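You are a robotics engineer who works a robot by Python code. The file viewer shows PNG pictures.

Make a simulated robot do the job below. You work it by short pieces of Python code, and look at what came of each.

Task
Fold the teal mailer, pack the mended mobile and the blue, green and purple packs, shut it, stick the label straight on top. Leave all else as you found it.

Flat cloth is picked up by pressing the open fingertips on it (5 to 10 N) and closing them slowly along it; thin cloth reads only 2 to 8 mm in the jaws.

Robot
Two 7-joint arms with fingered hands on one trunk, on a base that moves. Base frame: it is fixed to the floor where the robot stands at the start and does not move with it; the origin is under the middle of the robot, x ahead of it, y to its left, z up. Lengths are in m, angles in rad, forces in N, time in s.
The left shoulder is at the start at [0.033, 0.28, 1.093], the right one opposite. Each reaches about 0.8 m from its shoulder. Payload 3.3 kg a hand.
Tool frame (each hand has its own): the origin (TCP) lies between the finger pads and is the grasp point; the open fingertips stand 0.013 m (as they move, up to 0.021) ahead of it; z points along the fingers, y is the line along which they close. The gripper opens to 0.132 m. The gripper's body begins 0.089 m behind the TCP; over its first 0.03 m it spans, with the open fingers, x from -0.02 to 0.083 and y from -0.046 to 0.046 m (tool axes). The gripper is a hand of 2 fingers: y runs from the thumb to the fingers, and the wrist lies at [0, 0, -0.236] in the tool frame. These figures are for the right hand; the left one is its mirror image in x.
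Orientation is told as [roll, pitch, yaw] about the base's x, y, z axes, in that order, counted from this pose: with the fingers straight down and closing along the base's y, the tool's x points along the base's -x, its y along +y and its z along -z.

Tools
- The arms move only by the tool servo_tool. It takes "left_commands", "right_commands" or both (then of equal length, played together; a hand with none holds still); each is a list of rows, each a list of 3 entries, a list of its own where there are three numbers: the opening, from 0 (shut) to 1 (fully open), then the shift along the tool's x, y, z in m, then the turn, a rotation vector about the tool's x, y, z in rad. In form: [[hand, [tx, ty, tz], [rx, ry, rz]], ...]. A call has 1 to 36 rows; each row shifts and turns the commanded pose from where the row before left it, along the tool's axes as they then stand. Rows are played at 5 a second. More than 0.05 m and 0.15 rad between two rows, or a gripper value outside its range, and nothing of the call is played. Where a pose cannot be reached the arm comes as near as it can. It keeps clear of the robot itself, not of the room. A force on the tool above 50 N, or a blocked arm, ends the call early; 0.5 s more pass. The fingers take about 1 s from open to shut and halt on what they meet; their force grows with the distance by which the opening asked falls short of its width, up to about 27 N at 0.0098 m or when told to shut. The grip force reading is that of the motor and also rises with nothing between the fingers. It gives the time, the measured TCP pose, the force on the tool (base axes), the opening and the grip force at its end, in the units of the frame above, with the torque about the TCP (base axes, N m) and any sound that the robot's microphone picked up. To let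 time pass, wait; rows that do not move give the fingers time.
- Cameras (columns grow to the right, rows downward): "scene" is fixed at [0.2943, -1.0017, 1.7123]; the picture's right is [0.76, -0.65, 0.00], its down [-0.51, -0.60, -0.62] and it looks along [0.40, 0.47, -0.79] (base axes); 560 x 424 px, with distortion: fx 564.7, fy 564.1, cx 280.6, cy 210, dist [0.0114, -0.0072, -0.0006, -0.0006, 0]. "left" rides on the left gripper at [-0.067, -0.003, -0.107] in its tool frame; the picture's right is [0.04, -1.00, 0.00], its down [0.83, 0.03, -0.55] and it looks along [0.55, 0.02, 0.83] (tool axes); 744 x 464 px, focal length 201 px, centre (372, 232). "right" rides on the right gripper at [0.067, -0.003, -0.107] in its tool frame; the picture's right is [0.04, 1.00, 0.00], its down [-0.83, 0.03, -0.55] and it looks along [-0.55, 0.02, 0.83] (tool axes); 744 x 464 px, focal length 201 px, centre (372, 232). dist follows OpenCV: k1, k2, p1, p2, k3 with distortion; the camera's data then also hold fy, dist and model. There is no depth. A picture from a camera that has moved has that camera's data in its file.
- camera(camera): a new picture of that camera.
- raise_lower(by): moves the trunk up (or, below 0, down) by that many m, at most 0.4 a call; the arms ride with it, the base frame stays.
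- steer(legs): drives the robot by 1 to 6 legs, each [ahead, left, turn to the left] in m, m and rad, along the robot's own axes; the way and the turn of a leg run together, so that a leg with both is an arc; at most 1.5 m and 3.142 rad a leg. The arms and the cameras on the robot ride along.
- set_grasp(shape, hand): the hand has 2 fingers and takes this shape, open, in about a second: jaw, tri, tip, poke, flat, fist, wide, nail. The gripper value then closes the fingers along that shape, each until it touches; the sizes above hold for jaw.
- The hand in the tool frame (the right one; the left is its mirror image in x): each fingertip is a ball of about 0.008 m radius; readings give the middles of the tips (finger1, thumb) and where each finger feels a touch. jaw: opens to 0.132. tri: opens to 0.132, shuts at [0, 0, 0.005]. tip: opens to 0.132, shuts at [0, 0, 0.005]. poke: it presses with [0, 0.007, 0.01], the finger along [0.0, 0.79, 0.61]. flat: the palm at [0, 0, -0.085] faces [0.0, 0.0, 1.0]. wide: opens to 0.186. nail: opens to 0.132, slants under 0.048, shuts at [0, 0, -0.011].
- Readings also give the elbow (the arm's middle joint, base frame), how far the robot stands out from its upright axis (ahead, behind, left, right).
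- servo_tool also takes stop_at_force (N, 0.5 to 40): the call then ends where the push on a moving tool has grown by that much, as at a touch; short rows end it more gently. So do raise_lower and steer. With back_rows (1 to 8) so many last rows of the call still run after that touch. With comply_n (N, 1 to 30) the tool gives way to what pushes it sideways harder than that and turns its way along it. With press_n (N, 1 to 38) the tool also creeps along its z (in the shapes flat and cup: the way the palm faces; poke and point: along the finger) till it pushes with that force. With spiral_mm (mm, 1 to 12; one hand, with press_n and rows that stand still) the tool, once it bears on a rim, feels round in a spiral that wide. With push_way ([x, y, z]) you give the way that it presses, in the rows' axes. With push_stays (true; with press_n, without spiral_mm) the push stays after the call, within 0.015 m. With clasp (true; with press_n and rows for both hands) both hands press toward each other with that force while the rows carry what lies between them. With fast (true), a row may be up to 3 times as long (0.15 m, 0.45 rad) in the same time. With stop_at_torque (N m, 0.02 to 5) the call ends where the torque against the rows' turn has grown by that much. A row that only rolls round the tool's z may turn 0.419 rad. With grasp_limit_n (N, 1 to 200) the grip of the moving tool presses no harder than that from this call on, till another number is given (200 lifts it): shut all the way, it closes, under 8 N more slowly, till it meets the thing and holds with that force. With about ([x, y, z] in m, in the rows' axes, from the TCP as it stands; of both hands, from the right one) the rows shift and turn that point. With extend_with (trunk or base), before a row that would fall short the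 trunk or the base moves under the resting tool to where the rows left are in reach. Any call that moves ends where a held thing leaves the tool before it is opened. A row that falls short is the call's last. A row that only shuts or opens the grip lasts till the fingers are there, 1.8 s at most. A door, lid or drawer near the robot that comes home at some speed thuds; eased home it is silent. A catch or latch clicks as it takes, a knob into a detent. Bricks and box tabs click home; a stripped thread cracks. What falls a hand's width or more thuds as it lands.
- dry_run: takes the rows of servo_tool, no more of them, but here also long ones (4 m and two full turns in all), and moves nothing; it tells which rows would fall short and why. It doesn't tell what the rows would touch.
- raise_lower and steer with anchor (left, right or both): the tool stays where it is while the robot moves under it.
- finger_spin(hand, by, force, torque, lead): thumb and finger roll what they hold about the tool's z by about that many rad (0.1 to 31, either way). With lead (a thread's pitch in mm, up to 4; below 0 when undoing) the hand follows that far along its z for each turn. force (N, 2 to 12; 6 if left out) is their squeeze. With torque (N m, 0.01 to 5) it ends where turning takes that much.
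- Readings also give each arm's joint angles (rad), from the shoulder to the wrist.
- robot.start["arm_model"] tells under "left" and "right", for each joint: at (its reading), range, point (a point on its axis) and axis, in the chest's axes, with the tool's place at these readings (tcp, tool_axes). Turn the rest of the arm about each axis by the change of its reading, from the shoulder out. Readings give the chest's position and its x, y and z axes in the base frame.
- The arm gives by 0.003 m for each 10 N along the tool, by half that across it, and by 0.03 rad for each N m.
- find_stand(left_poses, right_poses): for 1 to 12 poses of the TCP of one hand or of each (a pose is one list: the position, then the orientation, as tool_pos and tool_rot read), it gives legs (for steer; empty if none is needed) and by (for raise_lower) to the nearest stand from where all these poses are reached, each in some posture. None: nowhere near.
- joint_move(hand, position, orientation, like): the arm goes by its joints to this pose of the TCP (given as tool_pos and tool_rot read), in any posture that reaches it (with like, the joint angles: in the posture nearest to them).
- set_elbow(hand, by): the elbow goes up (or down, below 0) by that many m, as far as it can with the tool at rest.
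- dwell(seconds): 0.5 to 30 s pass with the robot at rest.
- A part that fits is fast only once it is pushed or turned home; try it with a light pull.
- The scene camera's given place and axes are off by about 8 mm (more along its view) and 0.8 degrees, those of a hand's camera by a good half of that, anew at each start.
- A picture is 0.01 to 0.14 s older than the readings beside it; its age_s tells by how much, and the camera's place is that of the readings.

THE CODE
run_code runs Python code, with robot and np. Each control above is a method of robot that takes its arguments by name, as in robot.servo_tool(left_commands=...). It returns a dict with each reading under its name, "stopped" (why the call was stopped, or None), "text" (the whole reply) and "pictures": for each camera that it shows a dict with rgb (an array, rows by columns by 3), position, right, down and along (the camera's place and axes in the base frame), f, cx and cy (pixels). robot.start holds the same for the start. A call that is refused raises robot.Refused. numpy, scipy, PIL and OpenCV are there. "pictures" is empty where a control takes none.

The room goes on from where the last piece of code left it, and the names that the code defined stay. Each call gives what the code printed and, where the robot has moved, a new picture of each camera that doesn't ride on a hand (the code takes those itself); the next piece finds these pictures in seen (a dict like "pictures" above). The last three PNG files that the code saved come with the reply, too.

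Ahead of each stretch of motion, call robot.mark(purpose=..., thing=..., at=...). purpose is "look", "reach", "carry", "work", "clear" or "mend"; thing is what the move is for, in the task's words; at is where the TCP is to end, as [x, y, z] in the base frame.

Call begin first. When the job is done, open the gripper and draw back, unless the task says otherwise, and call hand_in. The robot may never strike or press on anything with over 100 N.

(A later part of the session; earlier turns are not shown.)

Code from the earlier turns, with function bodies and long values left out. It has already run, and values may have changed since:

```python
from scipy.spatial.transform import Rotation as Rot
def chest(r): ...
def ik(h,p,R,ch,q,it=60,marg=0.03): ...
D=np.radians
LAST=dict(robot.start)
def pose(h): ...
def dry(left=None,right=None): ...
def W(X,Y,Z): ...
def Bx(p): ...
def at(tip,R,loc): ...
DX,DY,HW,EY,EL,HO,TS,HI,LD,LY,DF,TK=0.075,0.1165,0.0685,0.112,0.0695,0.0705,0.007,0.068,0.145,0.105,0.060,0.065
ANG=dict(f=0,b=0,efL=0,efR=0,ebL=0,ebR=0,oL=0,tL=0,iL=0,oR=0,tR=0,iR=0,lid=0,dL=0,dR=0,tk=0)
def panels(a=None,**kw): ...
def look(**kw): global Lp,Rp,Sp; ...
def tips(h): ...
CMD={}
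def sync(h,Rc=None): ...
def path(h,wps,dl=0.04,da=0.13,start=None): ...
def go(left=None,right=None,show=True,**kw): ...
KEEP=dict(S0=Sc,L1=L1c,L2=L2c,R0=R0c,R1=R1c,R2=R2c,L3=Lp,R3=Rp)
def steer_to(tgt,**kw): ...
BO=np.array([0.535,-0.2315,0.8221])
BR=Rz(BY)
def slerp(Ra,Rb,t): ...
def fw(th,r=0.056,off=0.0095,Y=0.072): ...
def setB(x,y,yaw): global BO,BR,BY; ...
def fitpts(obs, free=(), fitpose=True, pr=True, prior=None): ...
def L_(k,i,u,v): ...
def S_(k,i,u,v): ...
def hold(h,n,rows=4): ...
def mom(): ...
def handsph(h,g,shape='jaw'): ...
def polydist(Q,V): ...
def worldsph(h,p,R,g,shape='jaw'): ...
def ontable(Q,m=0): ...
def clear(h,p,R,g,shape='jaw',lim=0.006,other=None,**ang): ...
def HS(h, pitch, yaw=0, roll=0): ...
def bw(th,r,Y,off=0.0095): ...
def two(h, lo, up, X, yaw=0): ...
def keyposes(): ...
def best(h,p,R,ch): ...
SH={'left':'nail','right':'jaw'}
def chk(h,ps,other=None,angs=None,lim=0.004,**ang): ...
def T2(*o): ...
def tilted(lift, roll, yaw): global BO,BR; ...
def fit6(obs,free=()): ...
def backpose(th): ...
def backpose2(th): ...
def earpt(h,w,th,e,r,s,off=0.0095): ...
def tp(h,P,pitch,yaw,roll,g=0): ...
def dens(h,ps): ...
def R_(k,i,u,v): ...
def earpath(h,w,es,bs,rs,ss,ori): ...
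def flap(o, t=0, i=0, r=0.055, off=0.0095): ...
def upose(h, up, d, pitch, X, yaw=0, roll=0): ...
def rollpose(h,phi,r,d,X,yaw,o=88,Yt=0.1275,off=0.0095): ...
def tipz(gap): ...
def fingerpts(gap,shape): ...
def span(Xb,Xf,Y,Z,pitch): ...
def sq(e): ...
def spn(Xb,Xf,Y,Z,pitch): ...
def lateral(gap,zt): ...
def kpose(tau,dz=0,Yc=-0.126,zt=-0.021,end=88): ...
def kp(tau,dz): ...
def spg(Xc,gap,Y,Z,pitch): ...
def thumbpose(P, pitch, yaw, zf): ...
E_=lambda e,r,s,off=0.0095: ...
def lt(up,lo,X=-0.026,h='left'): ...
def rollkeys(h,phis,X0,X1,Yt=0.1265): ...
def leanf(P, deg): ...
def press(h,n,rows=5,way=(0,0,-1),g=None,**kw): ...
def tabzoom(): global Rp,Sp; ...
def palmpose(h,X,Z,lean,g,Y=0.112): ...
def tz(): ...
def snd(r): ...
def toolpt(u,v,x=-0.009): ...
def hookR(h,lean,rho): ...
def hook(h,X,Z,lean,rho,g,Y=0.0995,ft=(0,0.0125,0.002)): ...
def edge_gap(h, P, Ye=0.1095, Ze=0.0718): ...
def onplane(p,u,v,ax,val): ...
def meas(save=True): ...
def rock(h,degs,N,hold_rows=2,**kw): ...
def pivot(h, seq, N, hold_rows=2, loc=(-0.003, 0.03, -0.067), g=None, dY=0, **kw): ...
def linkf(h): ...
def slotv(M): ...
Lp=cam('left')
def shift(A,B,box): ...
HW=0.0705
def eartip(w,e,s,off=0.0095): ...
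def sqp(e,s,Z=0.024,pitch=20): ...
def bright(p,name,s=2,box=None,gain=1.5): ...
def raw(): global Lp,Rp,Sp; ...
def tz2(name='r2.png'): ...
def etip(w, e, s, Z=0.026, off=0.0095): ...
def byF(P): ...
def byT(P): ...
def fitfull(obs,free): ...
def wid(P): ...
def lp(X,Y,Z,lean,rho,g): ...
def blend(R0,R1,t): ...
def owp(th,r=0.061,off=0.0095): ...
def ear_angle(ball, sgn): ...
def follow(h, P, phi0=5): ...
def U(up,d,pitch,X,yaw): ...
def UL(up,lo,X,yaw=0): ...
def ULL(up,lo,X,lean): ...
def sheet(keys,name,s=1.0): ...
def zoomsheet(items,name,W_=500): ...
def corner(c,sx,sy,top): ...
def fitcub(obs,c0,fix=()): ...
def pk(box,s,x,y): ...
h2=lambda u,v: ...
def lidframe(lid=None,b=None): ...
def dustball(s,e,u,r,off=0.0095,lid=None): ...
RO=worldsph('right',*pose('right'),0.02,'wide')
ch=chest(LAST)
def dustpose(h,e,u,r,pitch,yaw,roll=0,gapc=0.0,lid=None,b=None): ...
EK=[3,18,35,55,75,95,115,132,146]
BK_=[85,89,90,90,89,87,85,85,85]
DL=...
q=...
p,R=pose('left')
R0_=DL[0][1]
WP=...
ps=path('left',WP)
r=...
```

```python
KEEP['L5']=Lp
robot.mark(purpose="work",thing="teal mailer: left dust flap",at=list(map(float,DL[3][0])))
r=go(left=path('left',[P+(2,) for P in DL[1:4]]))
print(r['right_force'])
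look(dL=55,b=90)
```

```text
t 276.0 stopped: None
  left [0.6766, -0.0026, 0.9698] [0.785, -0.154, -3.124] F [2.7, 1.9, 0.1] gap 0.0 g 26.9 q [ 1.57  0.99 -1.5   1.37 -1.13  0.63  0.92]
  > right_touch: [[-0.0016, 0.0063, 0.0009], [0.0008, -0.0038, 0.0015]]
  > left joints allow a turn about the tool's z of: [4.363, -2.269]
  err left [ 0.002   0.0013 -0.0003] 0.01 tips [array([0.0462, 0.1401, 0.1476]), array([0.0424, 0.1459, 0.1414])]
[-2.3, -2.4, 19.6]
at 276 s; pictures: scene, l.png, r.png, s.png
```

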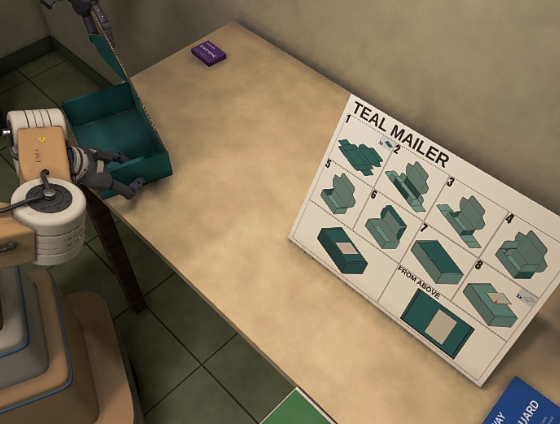

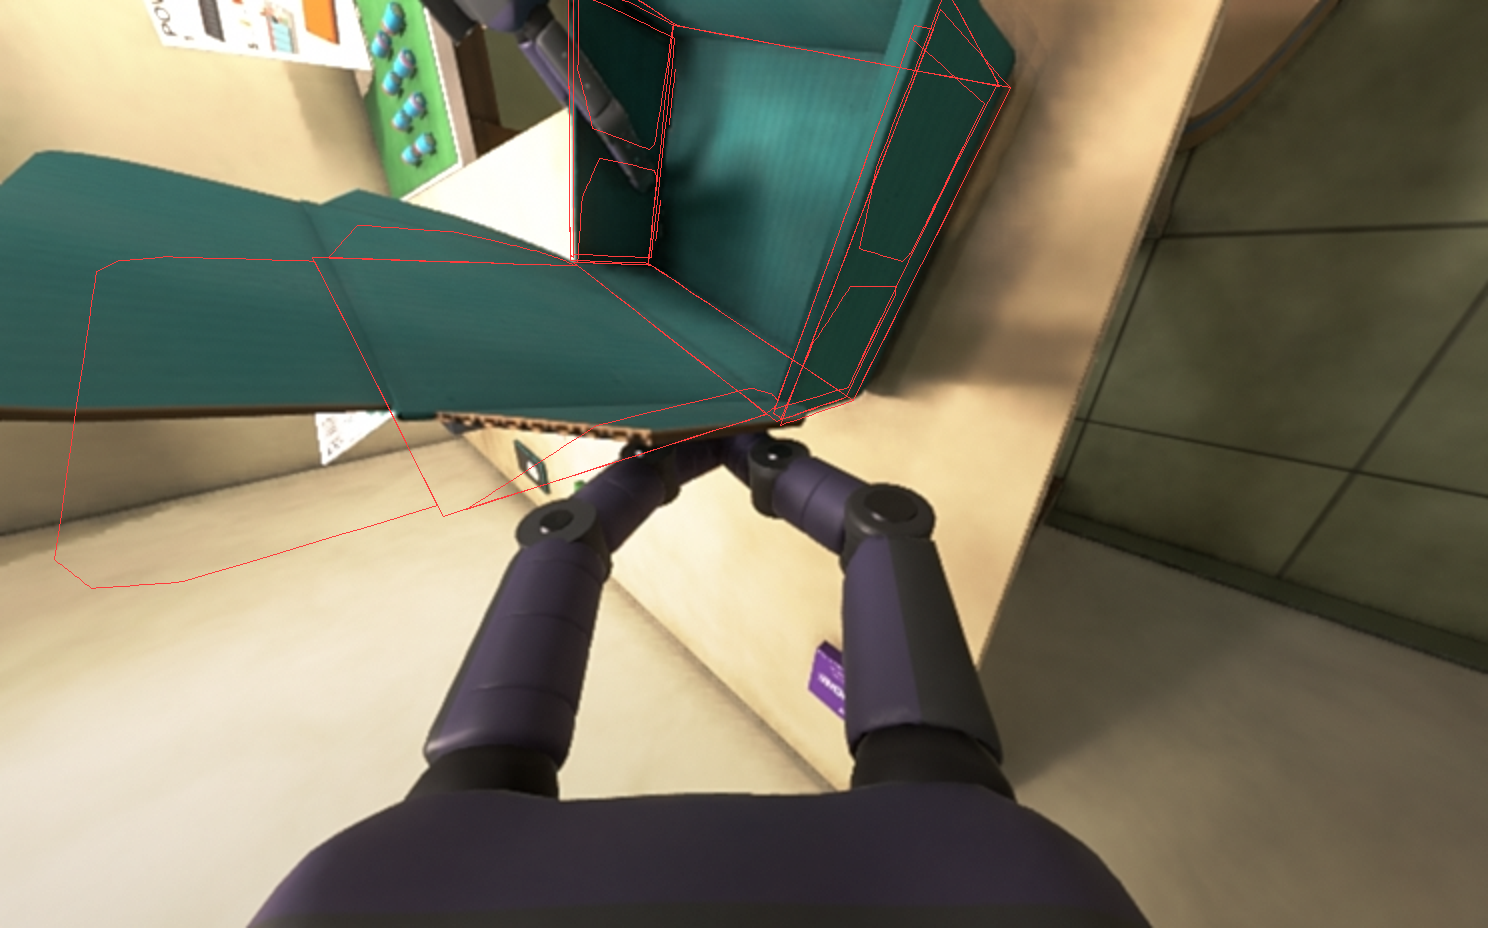

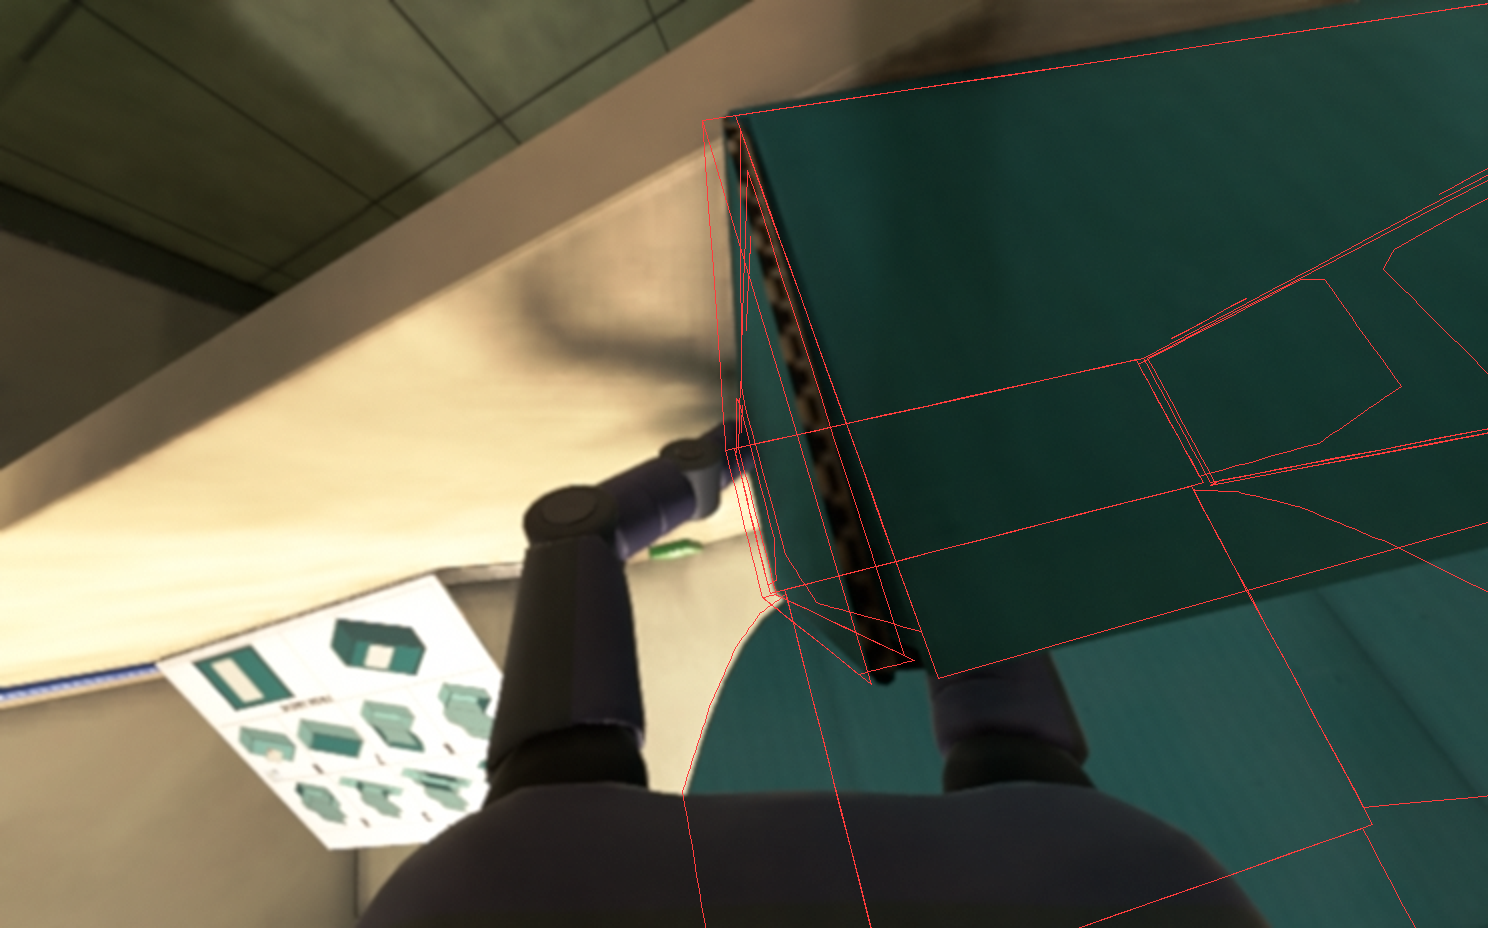

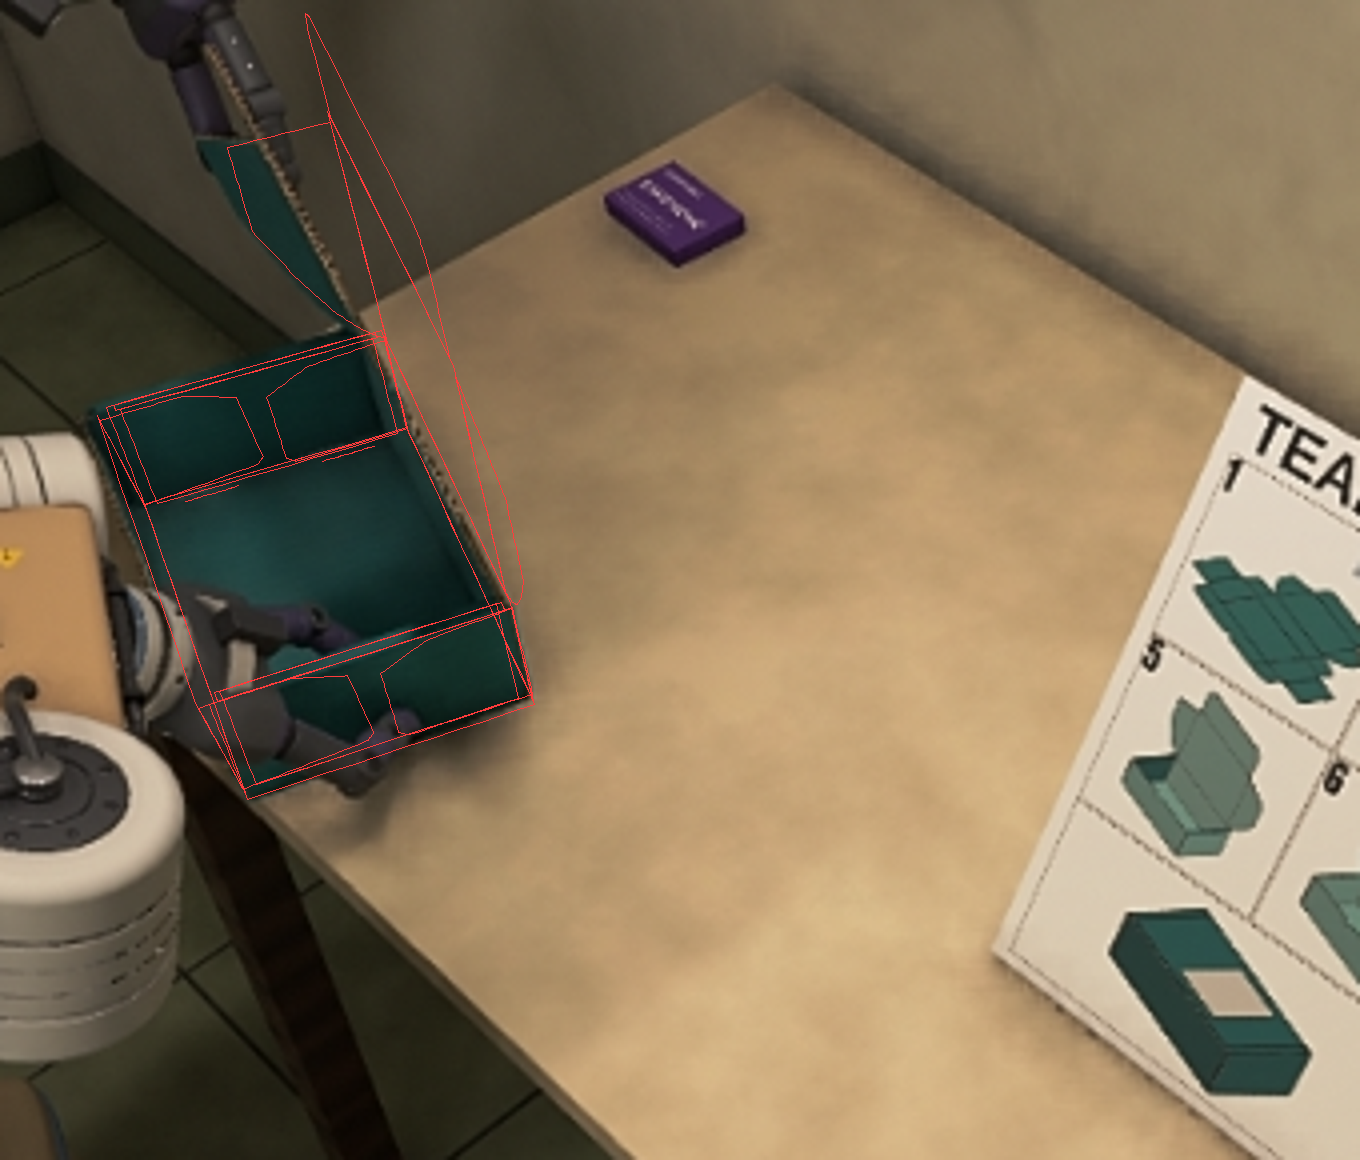

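```python
raw()
```

```text
at 276 s; pictures: l.png, r.png, s.png
```

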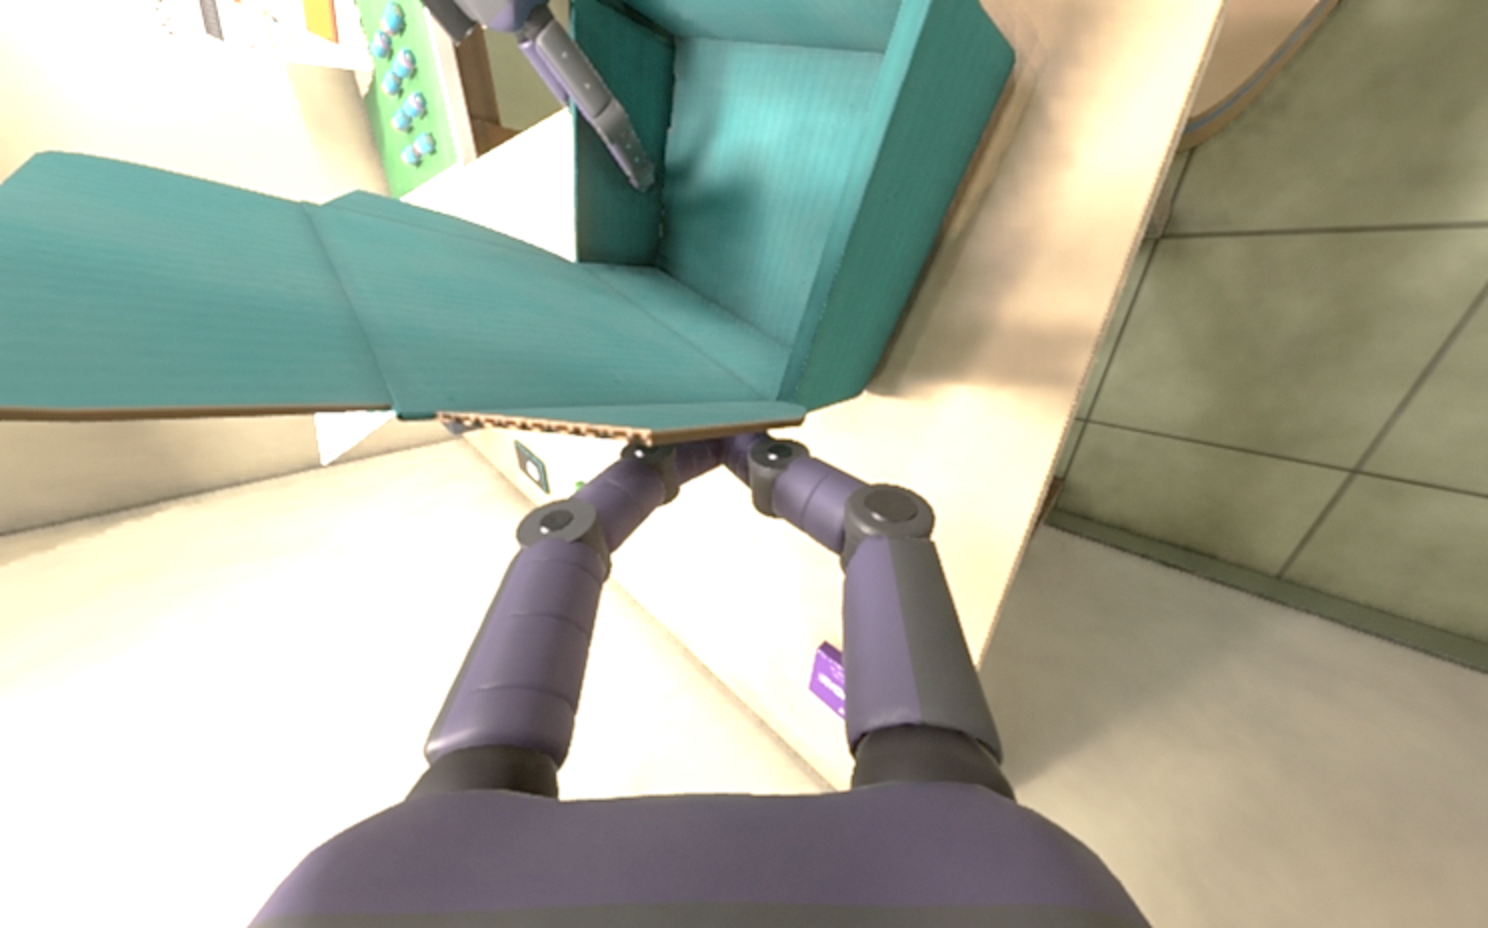

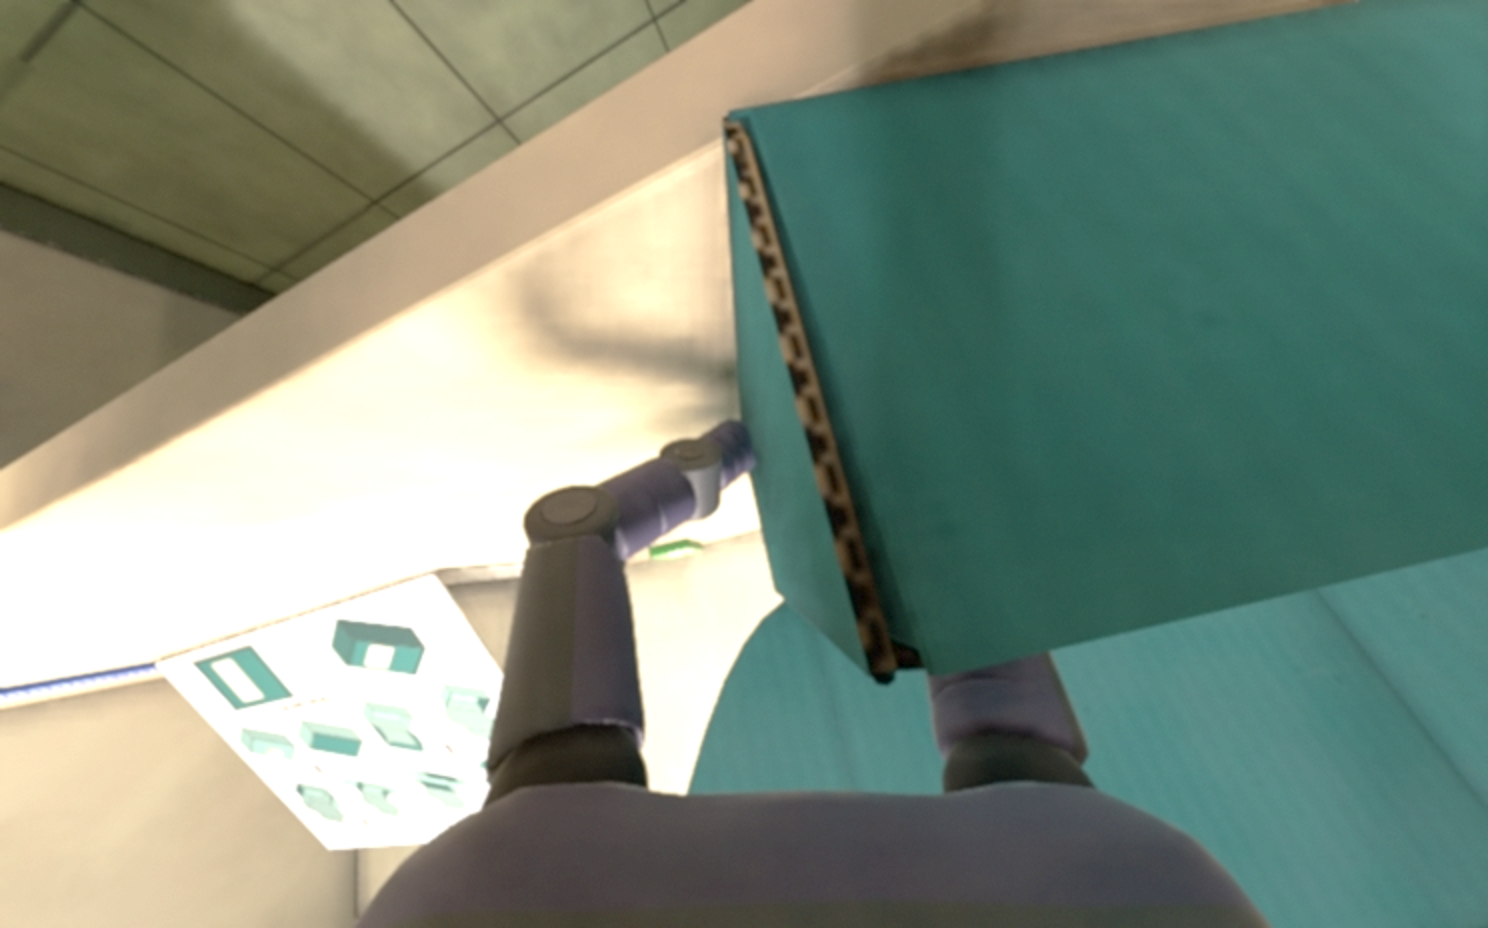

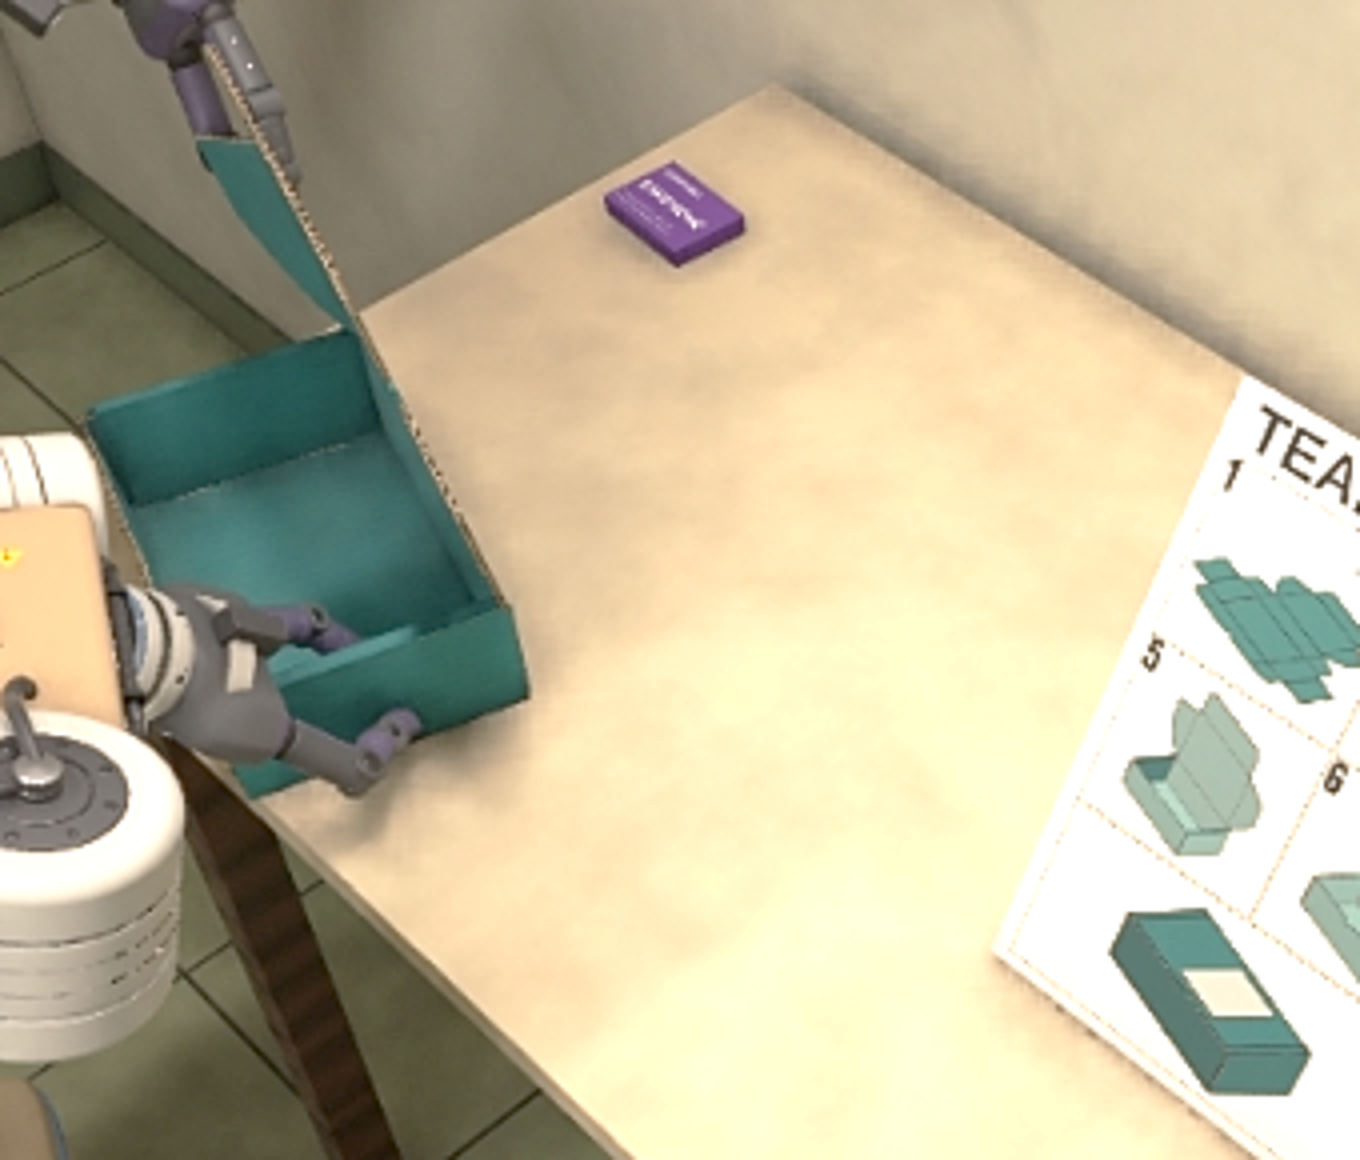

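```python
obs=[L_('lid',3,303,203),L_('lid',2,395,412),L_('dL',5,652,438),L_('dL',4,803,413),L_('dR',5,358,190),L_('oL',0,1013,58),L_('oL',1,866,390),L_('iR',2,657,265),L_('iR',3,675,38),L_('lid',0,580,263),
S_('oR',1,528,697),S_('oR',0,253,797),S_('oL',3,88,412),S_('oR',2,512,605),S_('dL',5,200,138),S_('lid',1,347,325)]
x=fit6(obs,('b','lid','dL'))
print(BR.T@np.array(LAST['left_force']),LAST.get('left_touch'),LAST['left_torque'])
```

```text
[ 0.5929 -0.1291  0.8233  0.0237  0.0017 -0.2162 96.1173  2.4914 23.5941] [-0.9 -1.1  4.3  0.2 -0.6 -0.8 -0.1  1.8 -0.4  0.9  2.7 -2.9 -0.9  1.8 -0.5 -0.9 -0.1  3.3  1.4 -1.3  2.1 -0.   0.4  1.1  0.1 -0.4  0.9 -0.6 -0.6 -1.2  2.1
  4.3]
[2.1005 2.5471 0.1   ] [None, [-0.0051, -0.0211, 0.0138]] [-0.02, 0.0, -0.03]
at 276 s; pictures: none, as the robot has not moved
```

```python
setB(0.5929,-0.1291,-0.2162); ANG.update(lid=2)
o,u2,n2=lidframe(2.5,96)
for t in tips('left'):
    d=t-o-np.array([0,LY,0]); print('u',d@u2,'r',d@(np.array([0,1,0])*np.cos(D(24))+n2*np.sin(D(24))))
EK=[42,60,78,96,114,131,146]; BK_=[96,95,93,90,87,85,85]
DL=[dustpose('left',e,0.074,np.interp(e,[40,146],[0.044,0.041]),np.interp(e,[0,145],[45,42]),np.interp(e,[30,145],[8,45]),np.interp(e,[30,145],[10,0]),b=b,lid=None) for e,b in zip(EK,BK_)]
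print(Bx(pose('left')[0]))
for e,b,P in zip(EK,BK_,DL): print(e,np.round(Bx(P[0]),3),clear('left',*P,'jaw',0.006,RO,dL=e,b=b))
robot.mark(purpose="work",thing="teal mailer: left dust flap",at=list(map(float,DL[-1][0])))
r=go(left=path('left',[P+(2,) for P in DL[:5]]),stop_at_force=8)
print(r['right_force'])
look(dL=114,b=87)
```

```text
u 0.07828031591659576 r 0.027408193455828102
u 0.0726657505027055 r 0.03476150314311867
[0.0546 0.1415 0.1477]
42 [0.035 0.148 0.144] dL:Ftip0
60 [0.027 0.139 0.143] dL:Ftip0
78 [0.024 0.129 0.144] dL:Ftip0
96 [0.027 0.116 0.146] dL:Ftip0
114 [0.034 0.102 0.149] dL:Ftip0
131 [0.043 0.09  0.15 ] dL:Ftip0
146 [0.049 0.081 0.149] dL:Ftip0
t 279.3 stopped: None
  left [0.6482, -0.0332, 0.9734] [0.83, -0.036, -2.707] F [1.2, 6.1, 2.7] gap 0.0 g 26.7 q [ 1.37  1.23 -1.32  2.08 -0.81 -0.02  1.56]
  > right_touch: [[-0.0011, 0.0049, 0.0009], [0.0016, -0.0045, 0.0019]]
  > left joints allow a turn about the tool's z of: [4.538, -1.396]
  err left [-0.0004  0.0032  0.0028] 0.009 tips [array([0.0377, 0.1005, 0.1515]), array([0.0329, 0.1049, 0.1448])]
[-4.3, -6.4, 17.4]
at 279 s; pictures: scene, l.png, r.png, s.png
```

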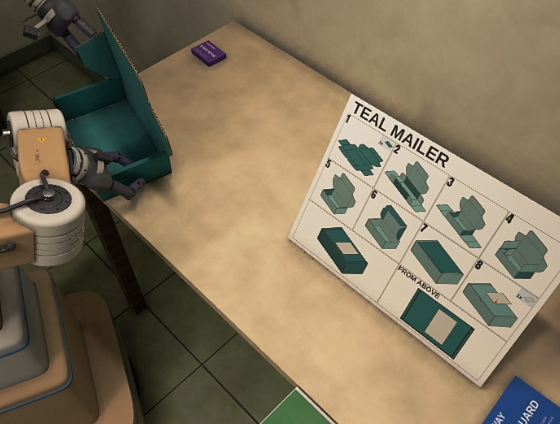

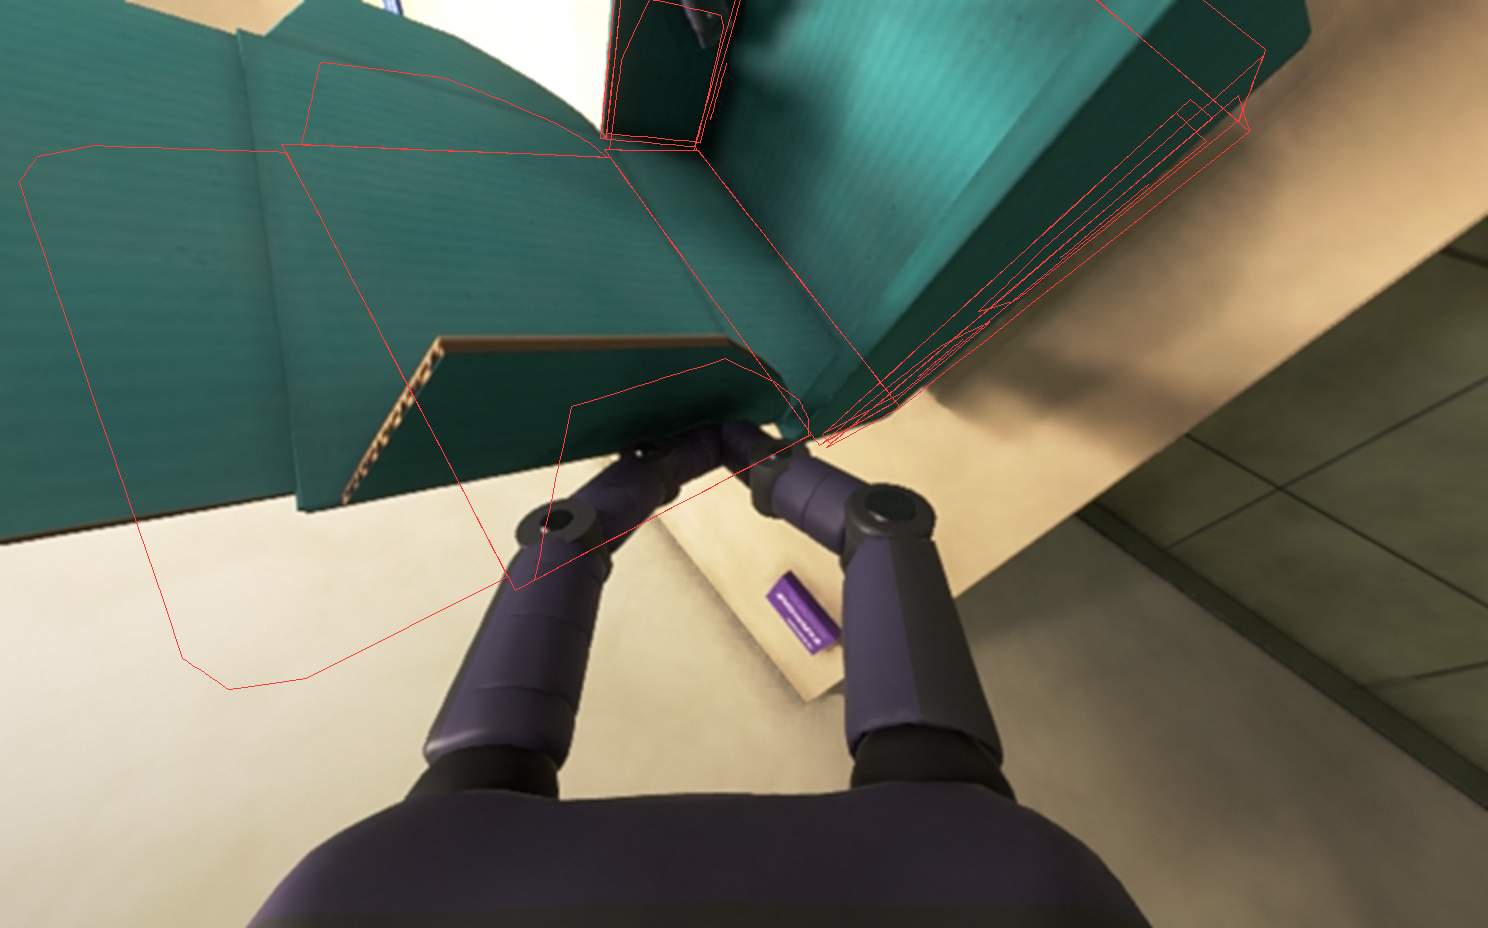

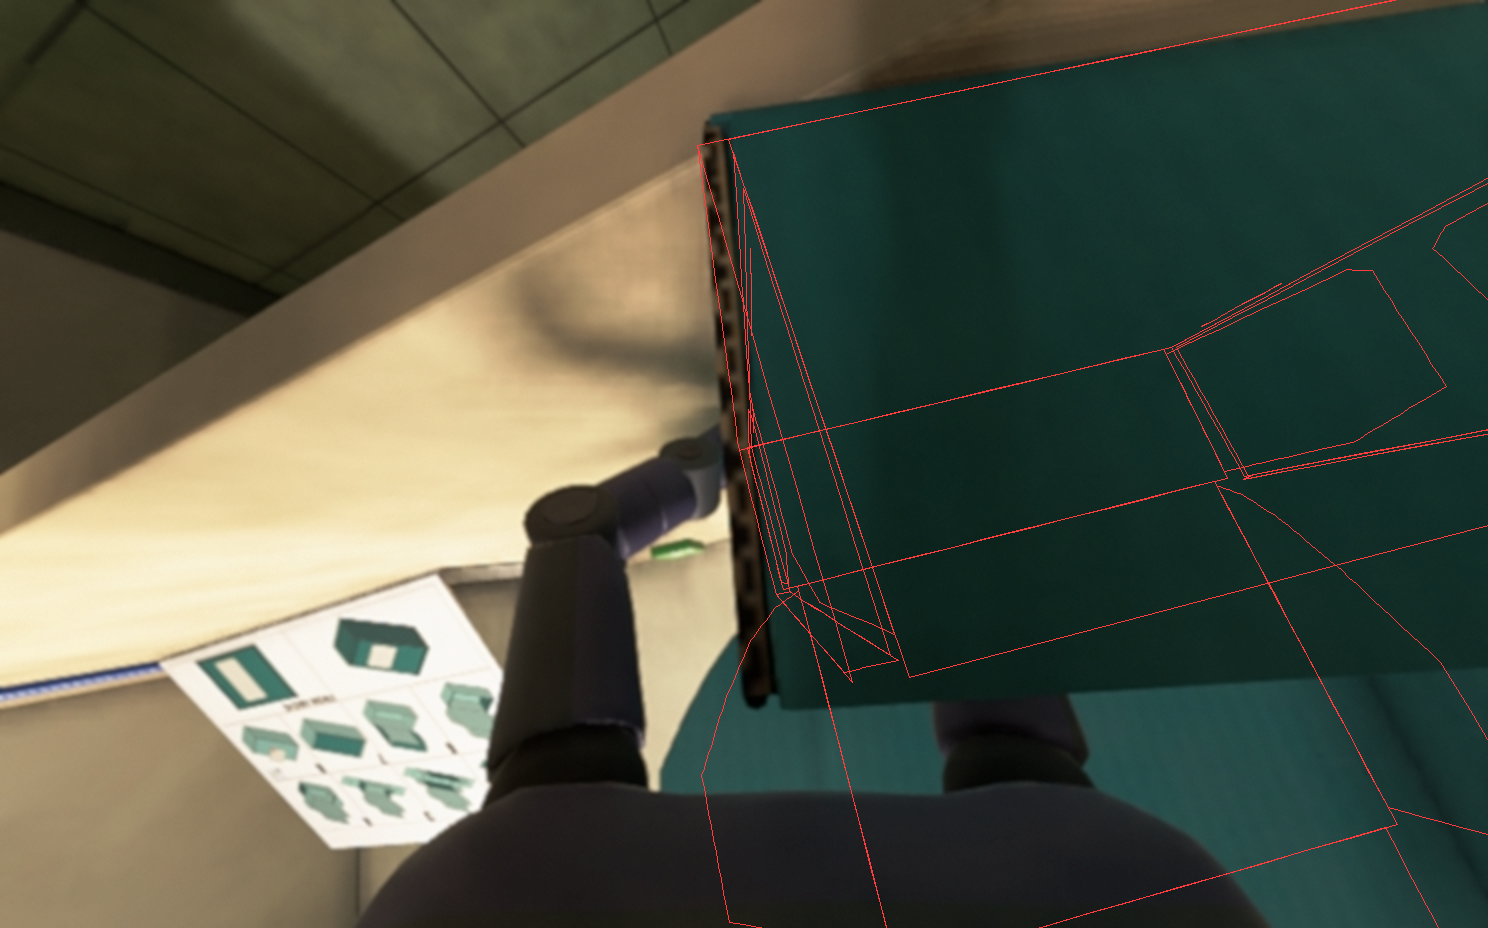

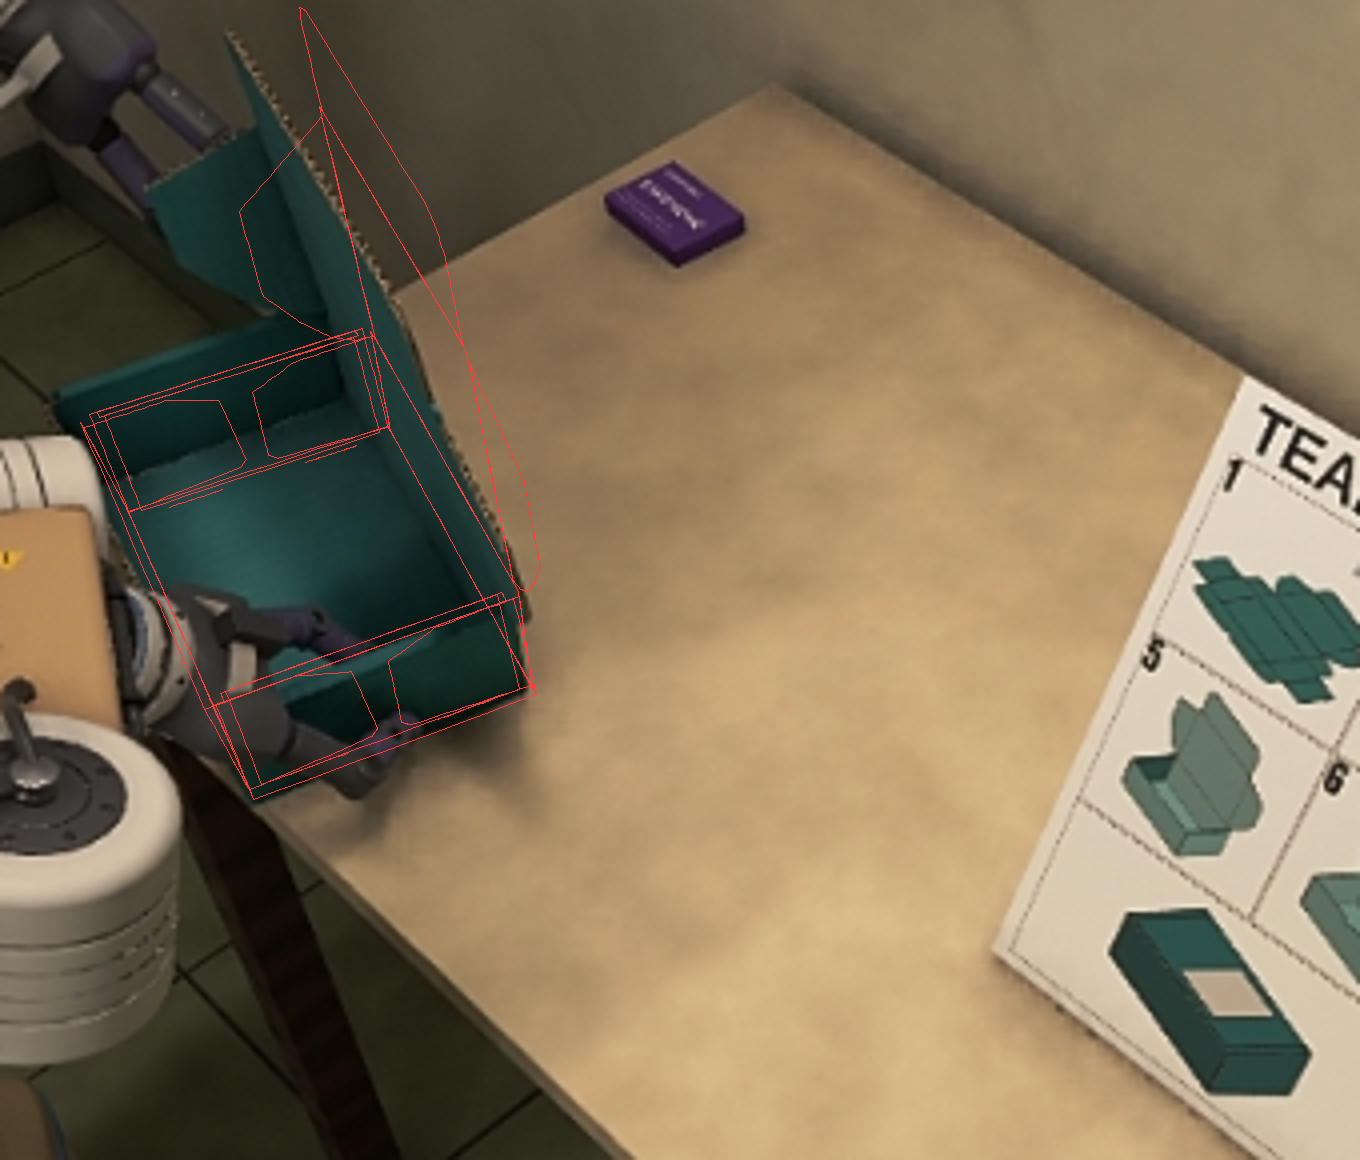

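```python
obs=[L_('lid',3,238,33),L_('lid',2,300,510),L_('dL',5,440,347),L_('dL',4,727,345),L_('dL',6,345,500),L_('oL',0,1310,35),L_('oL',1,895,413),L_('lid',0,603,135),
S_('oR',1,527,693),S_('oR',0,253,797),S_('oL',3,55,395),S_('dL',5,145,190),S_('dL',4,178,265),S_('lid',2,257,125)]
x=fit6(obs,('b','lid','dL'))
Rb=Rot.from_euler('xyz',x[3:6]).as_matrix()
o,u2,n2=lidframe(x[7],x[6])
p,R=pose('left')
for t in LAST['left_fingertips']:
    d=Rb.T@(p+R@np.array(t)-x[:3])-o-np.array([0,LY,0]); print('u',d@u2,'r',d@(np.array([0,1,0])*np.cos(D(x[8]))+n2*np.sin(D(x[8]))))
print(LAST.get('left_touch'),LAST['right_torque'])
```

```text
[ 0.5859 -0.1278  0.8374  0.1531 -0.001  -0.1564 93.889   1.0506 79.2341] [ 0.  -1.4  2.9 -0.5  0.2  0.5 -0.3 -2.7 -1.   0.9  0.  -0.5 -2.4  1.1  3.5  0.4  1.3 -0.6  0.9  2.6 -0.4 -0.1  0.5 -1.4  0.4 -1.6 -0.6 -4. ]
u 0.050795335467989707 r 0.017032329184259138
u 0.043907251493201384 r 0.02283645580656212
[None, [-0.0051, -0.0211, 0.0138]] [0.0, 0.0, 0.05]
at 279 s; pictures: none, as the robot has not moved
```

```python
setB(0.586,-0.1265,-0.16); ANG.update(lid=1)
BKP=[dustpose('left',e,u,r_,44,yw,ro,b=b,gapc=gc) for e,u,r_,yw,ro,b,gc in [(80,0.078,0.024,30,4,93,0),(64,0.076,0.030,23,6,92,0),(46,0.075,0.040,16,8,90,0),(28,0.075,0.048,10,10,87,0),(14,0.075,0.052,5,12,85,0.002)]]
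print(Bx(pose('left')[0]),[np.round(Bx(P[0]),3) for P in BKP])
robot.mark(purpose="mend",thing="teal mailer: left dust flap",at=list(map(float,BKP[-1][0])))
ps=path('left',[P+(2,) for P in BKP]); r=go(left=ps)
print(r['right_force'])
look(dL=15,b=85)
```

```text
[0.0465 0.102  0.1513] [array([0.043, 0.124, 0.15 ]), array([0.045, 0.131, 0.149]), array([0.051, 0.144, 0.149]), array([0.066, 0.155, 0.149]), array([0.084, 0.162, 0.149])]
t 281.7 stopped: None
  left [0.6949, 0.0225, 0.9708] [0.794, -0.154, -3.067] F [0.8, 0.1, 0.8] gap 0.0 g 26.9 q [ 1.56  1.   -1.47  1.27 -1.18  0.65  0.86]
  > right_touch: [[-0.0008, 0.0052, 0.0008], [0.0018, -0.004, 0.0015]]
  > left joints allow a turn about the tool's z of: [4.363, -2.269]
  err left [-0.0003  0.0027  0.0001] 0.005 tips [array([0.0857, 0.1581, 0.1486]), array([0.0825, 0.164 , 0.143 ])]
[-0.7, 0.2, 16.3]
at 282 s; pictures: scene, l.png, r.png, s.png
```

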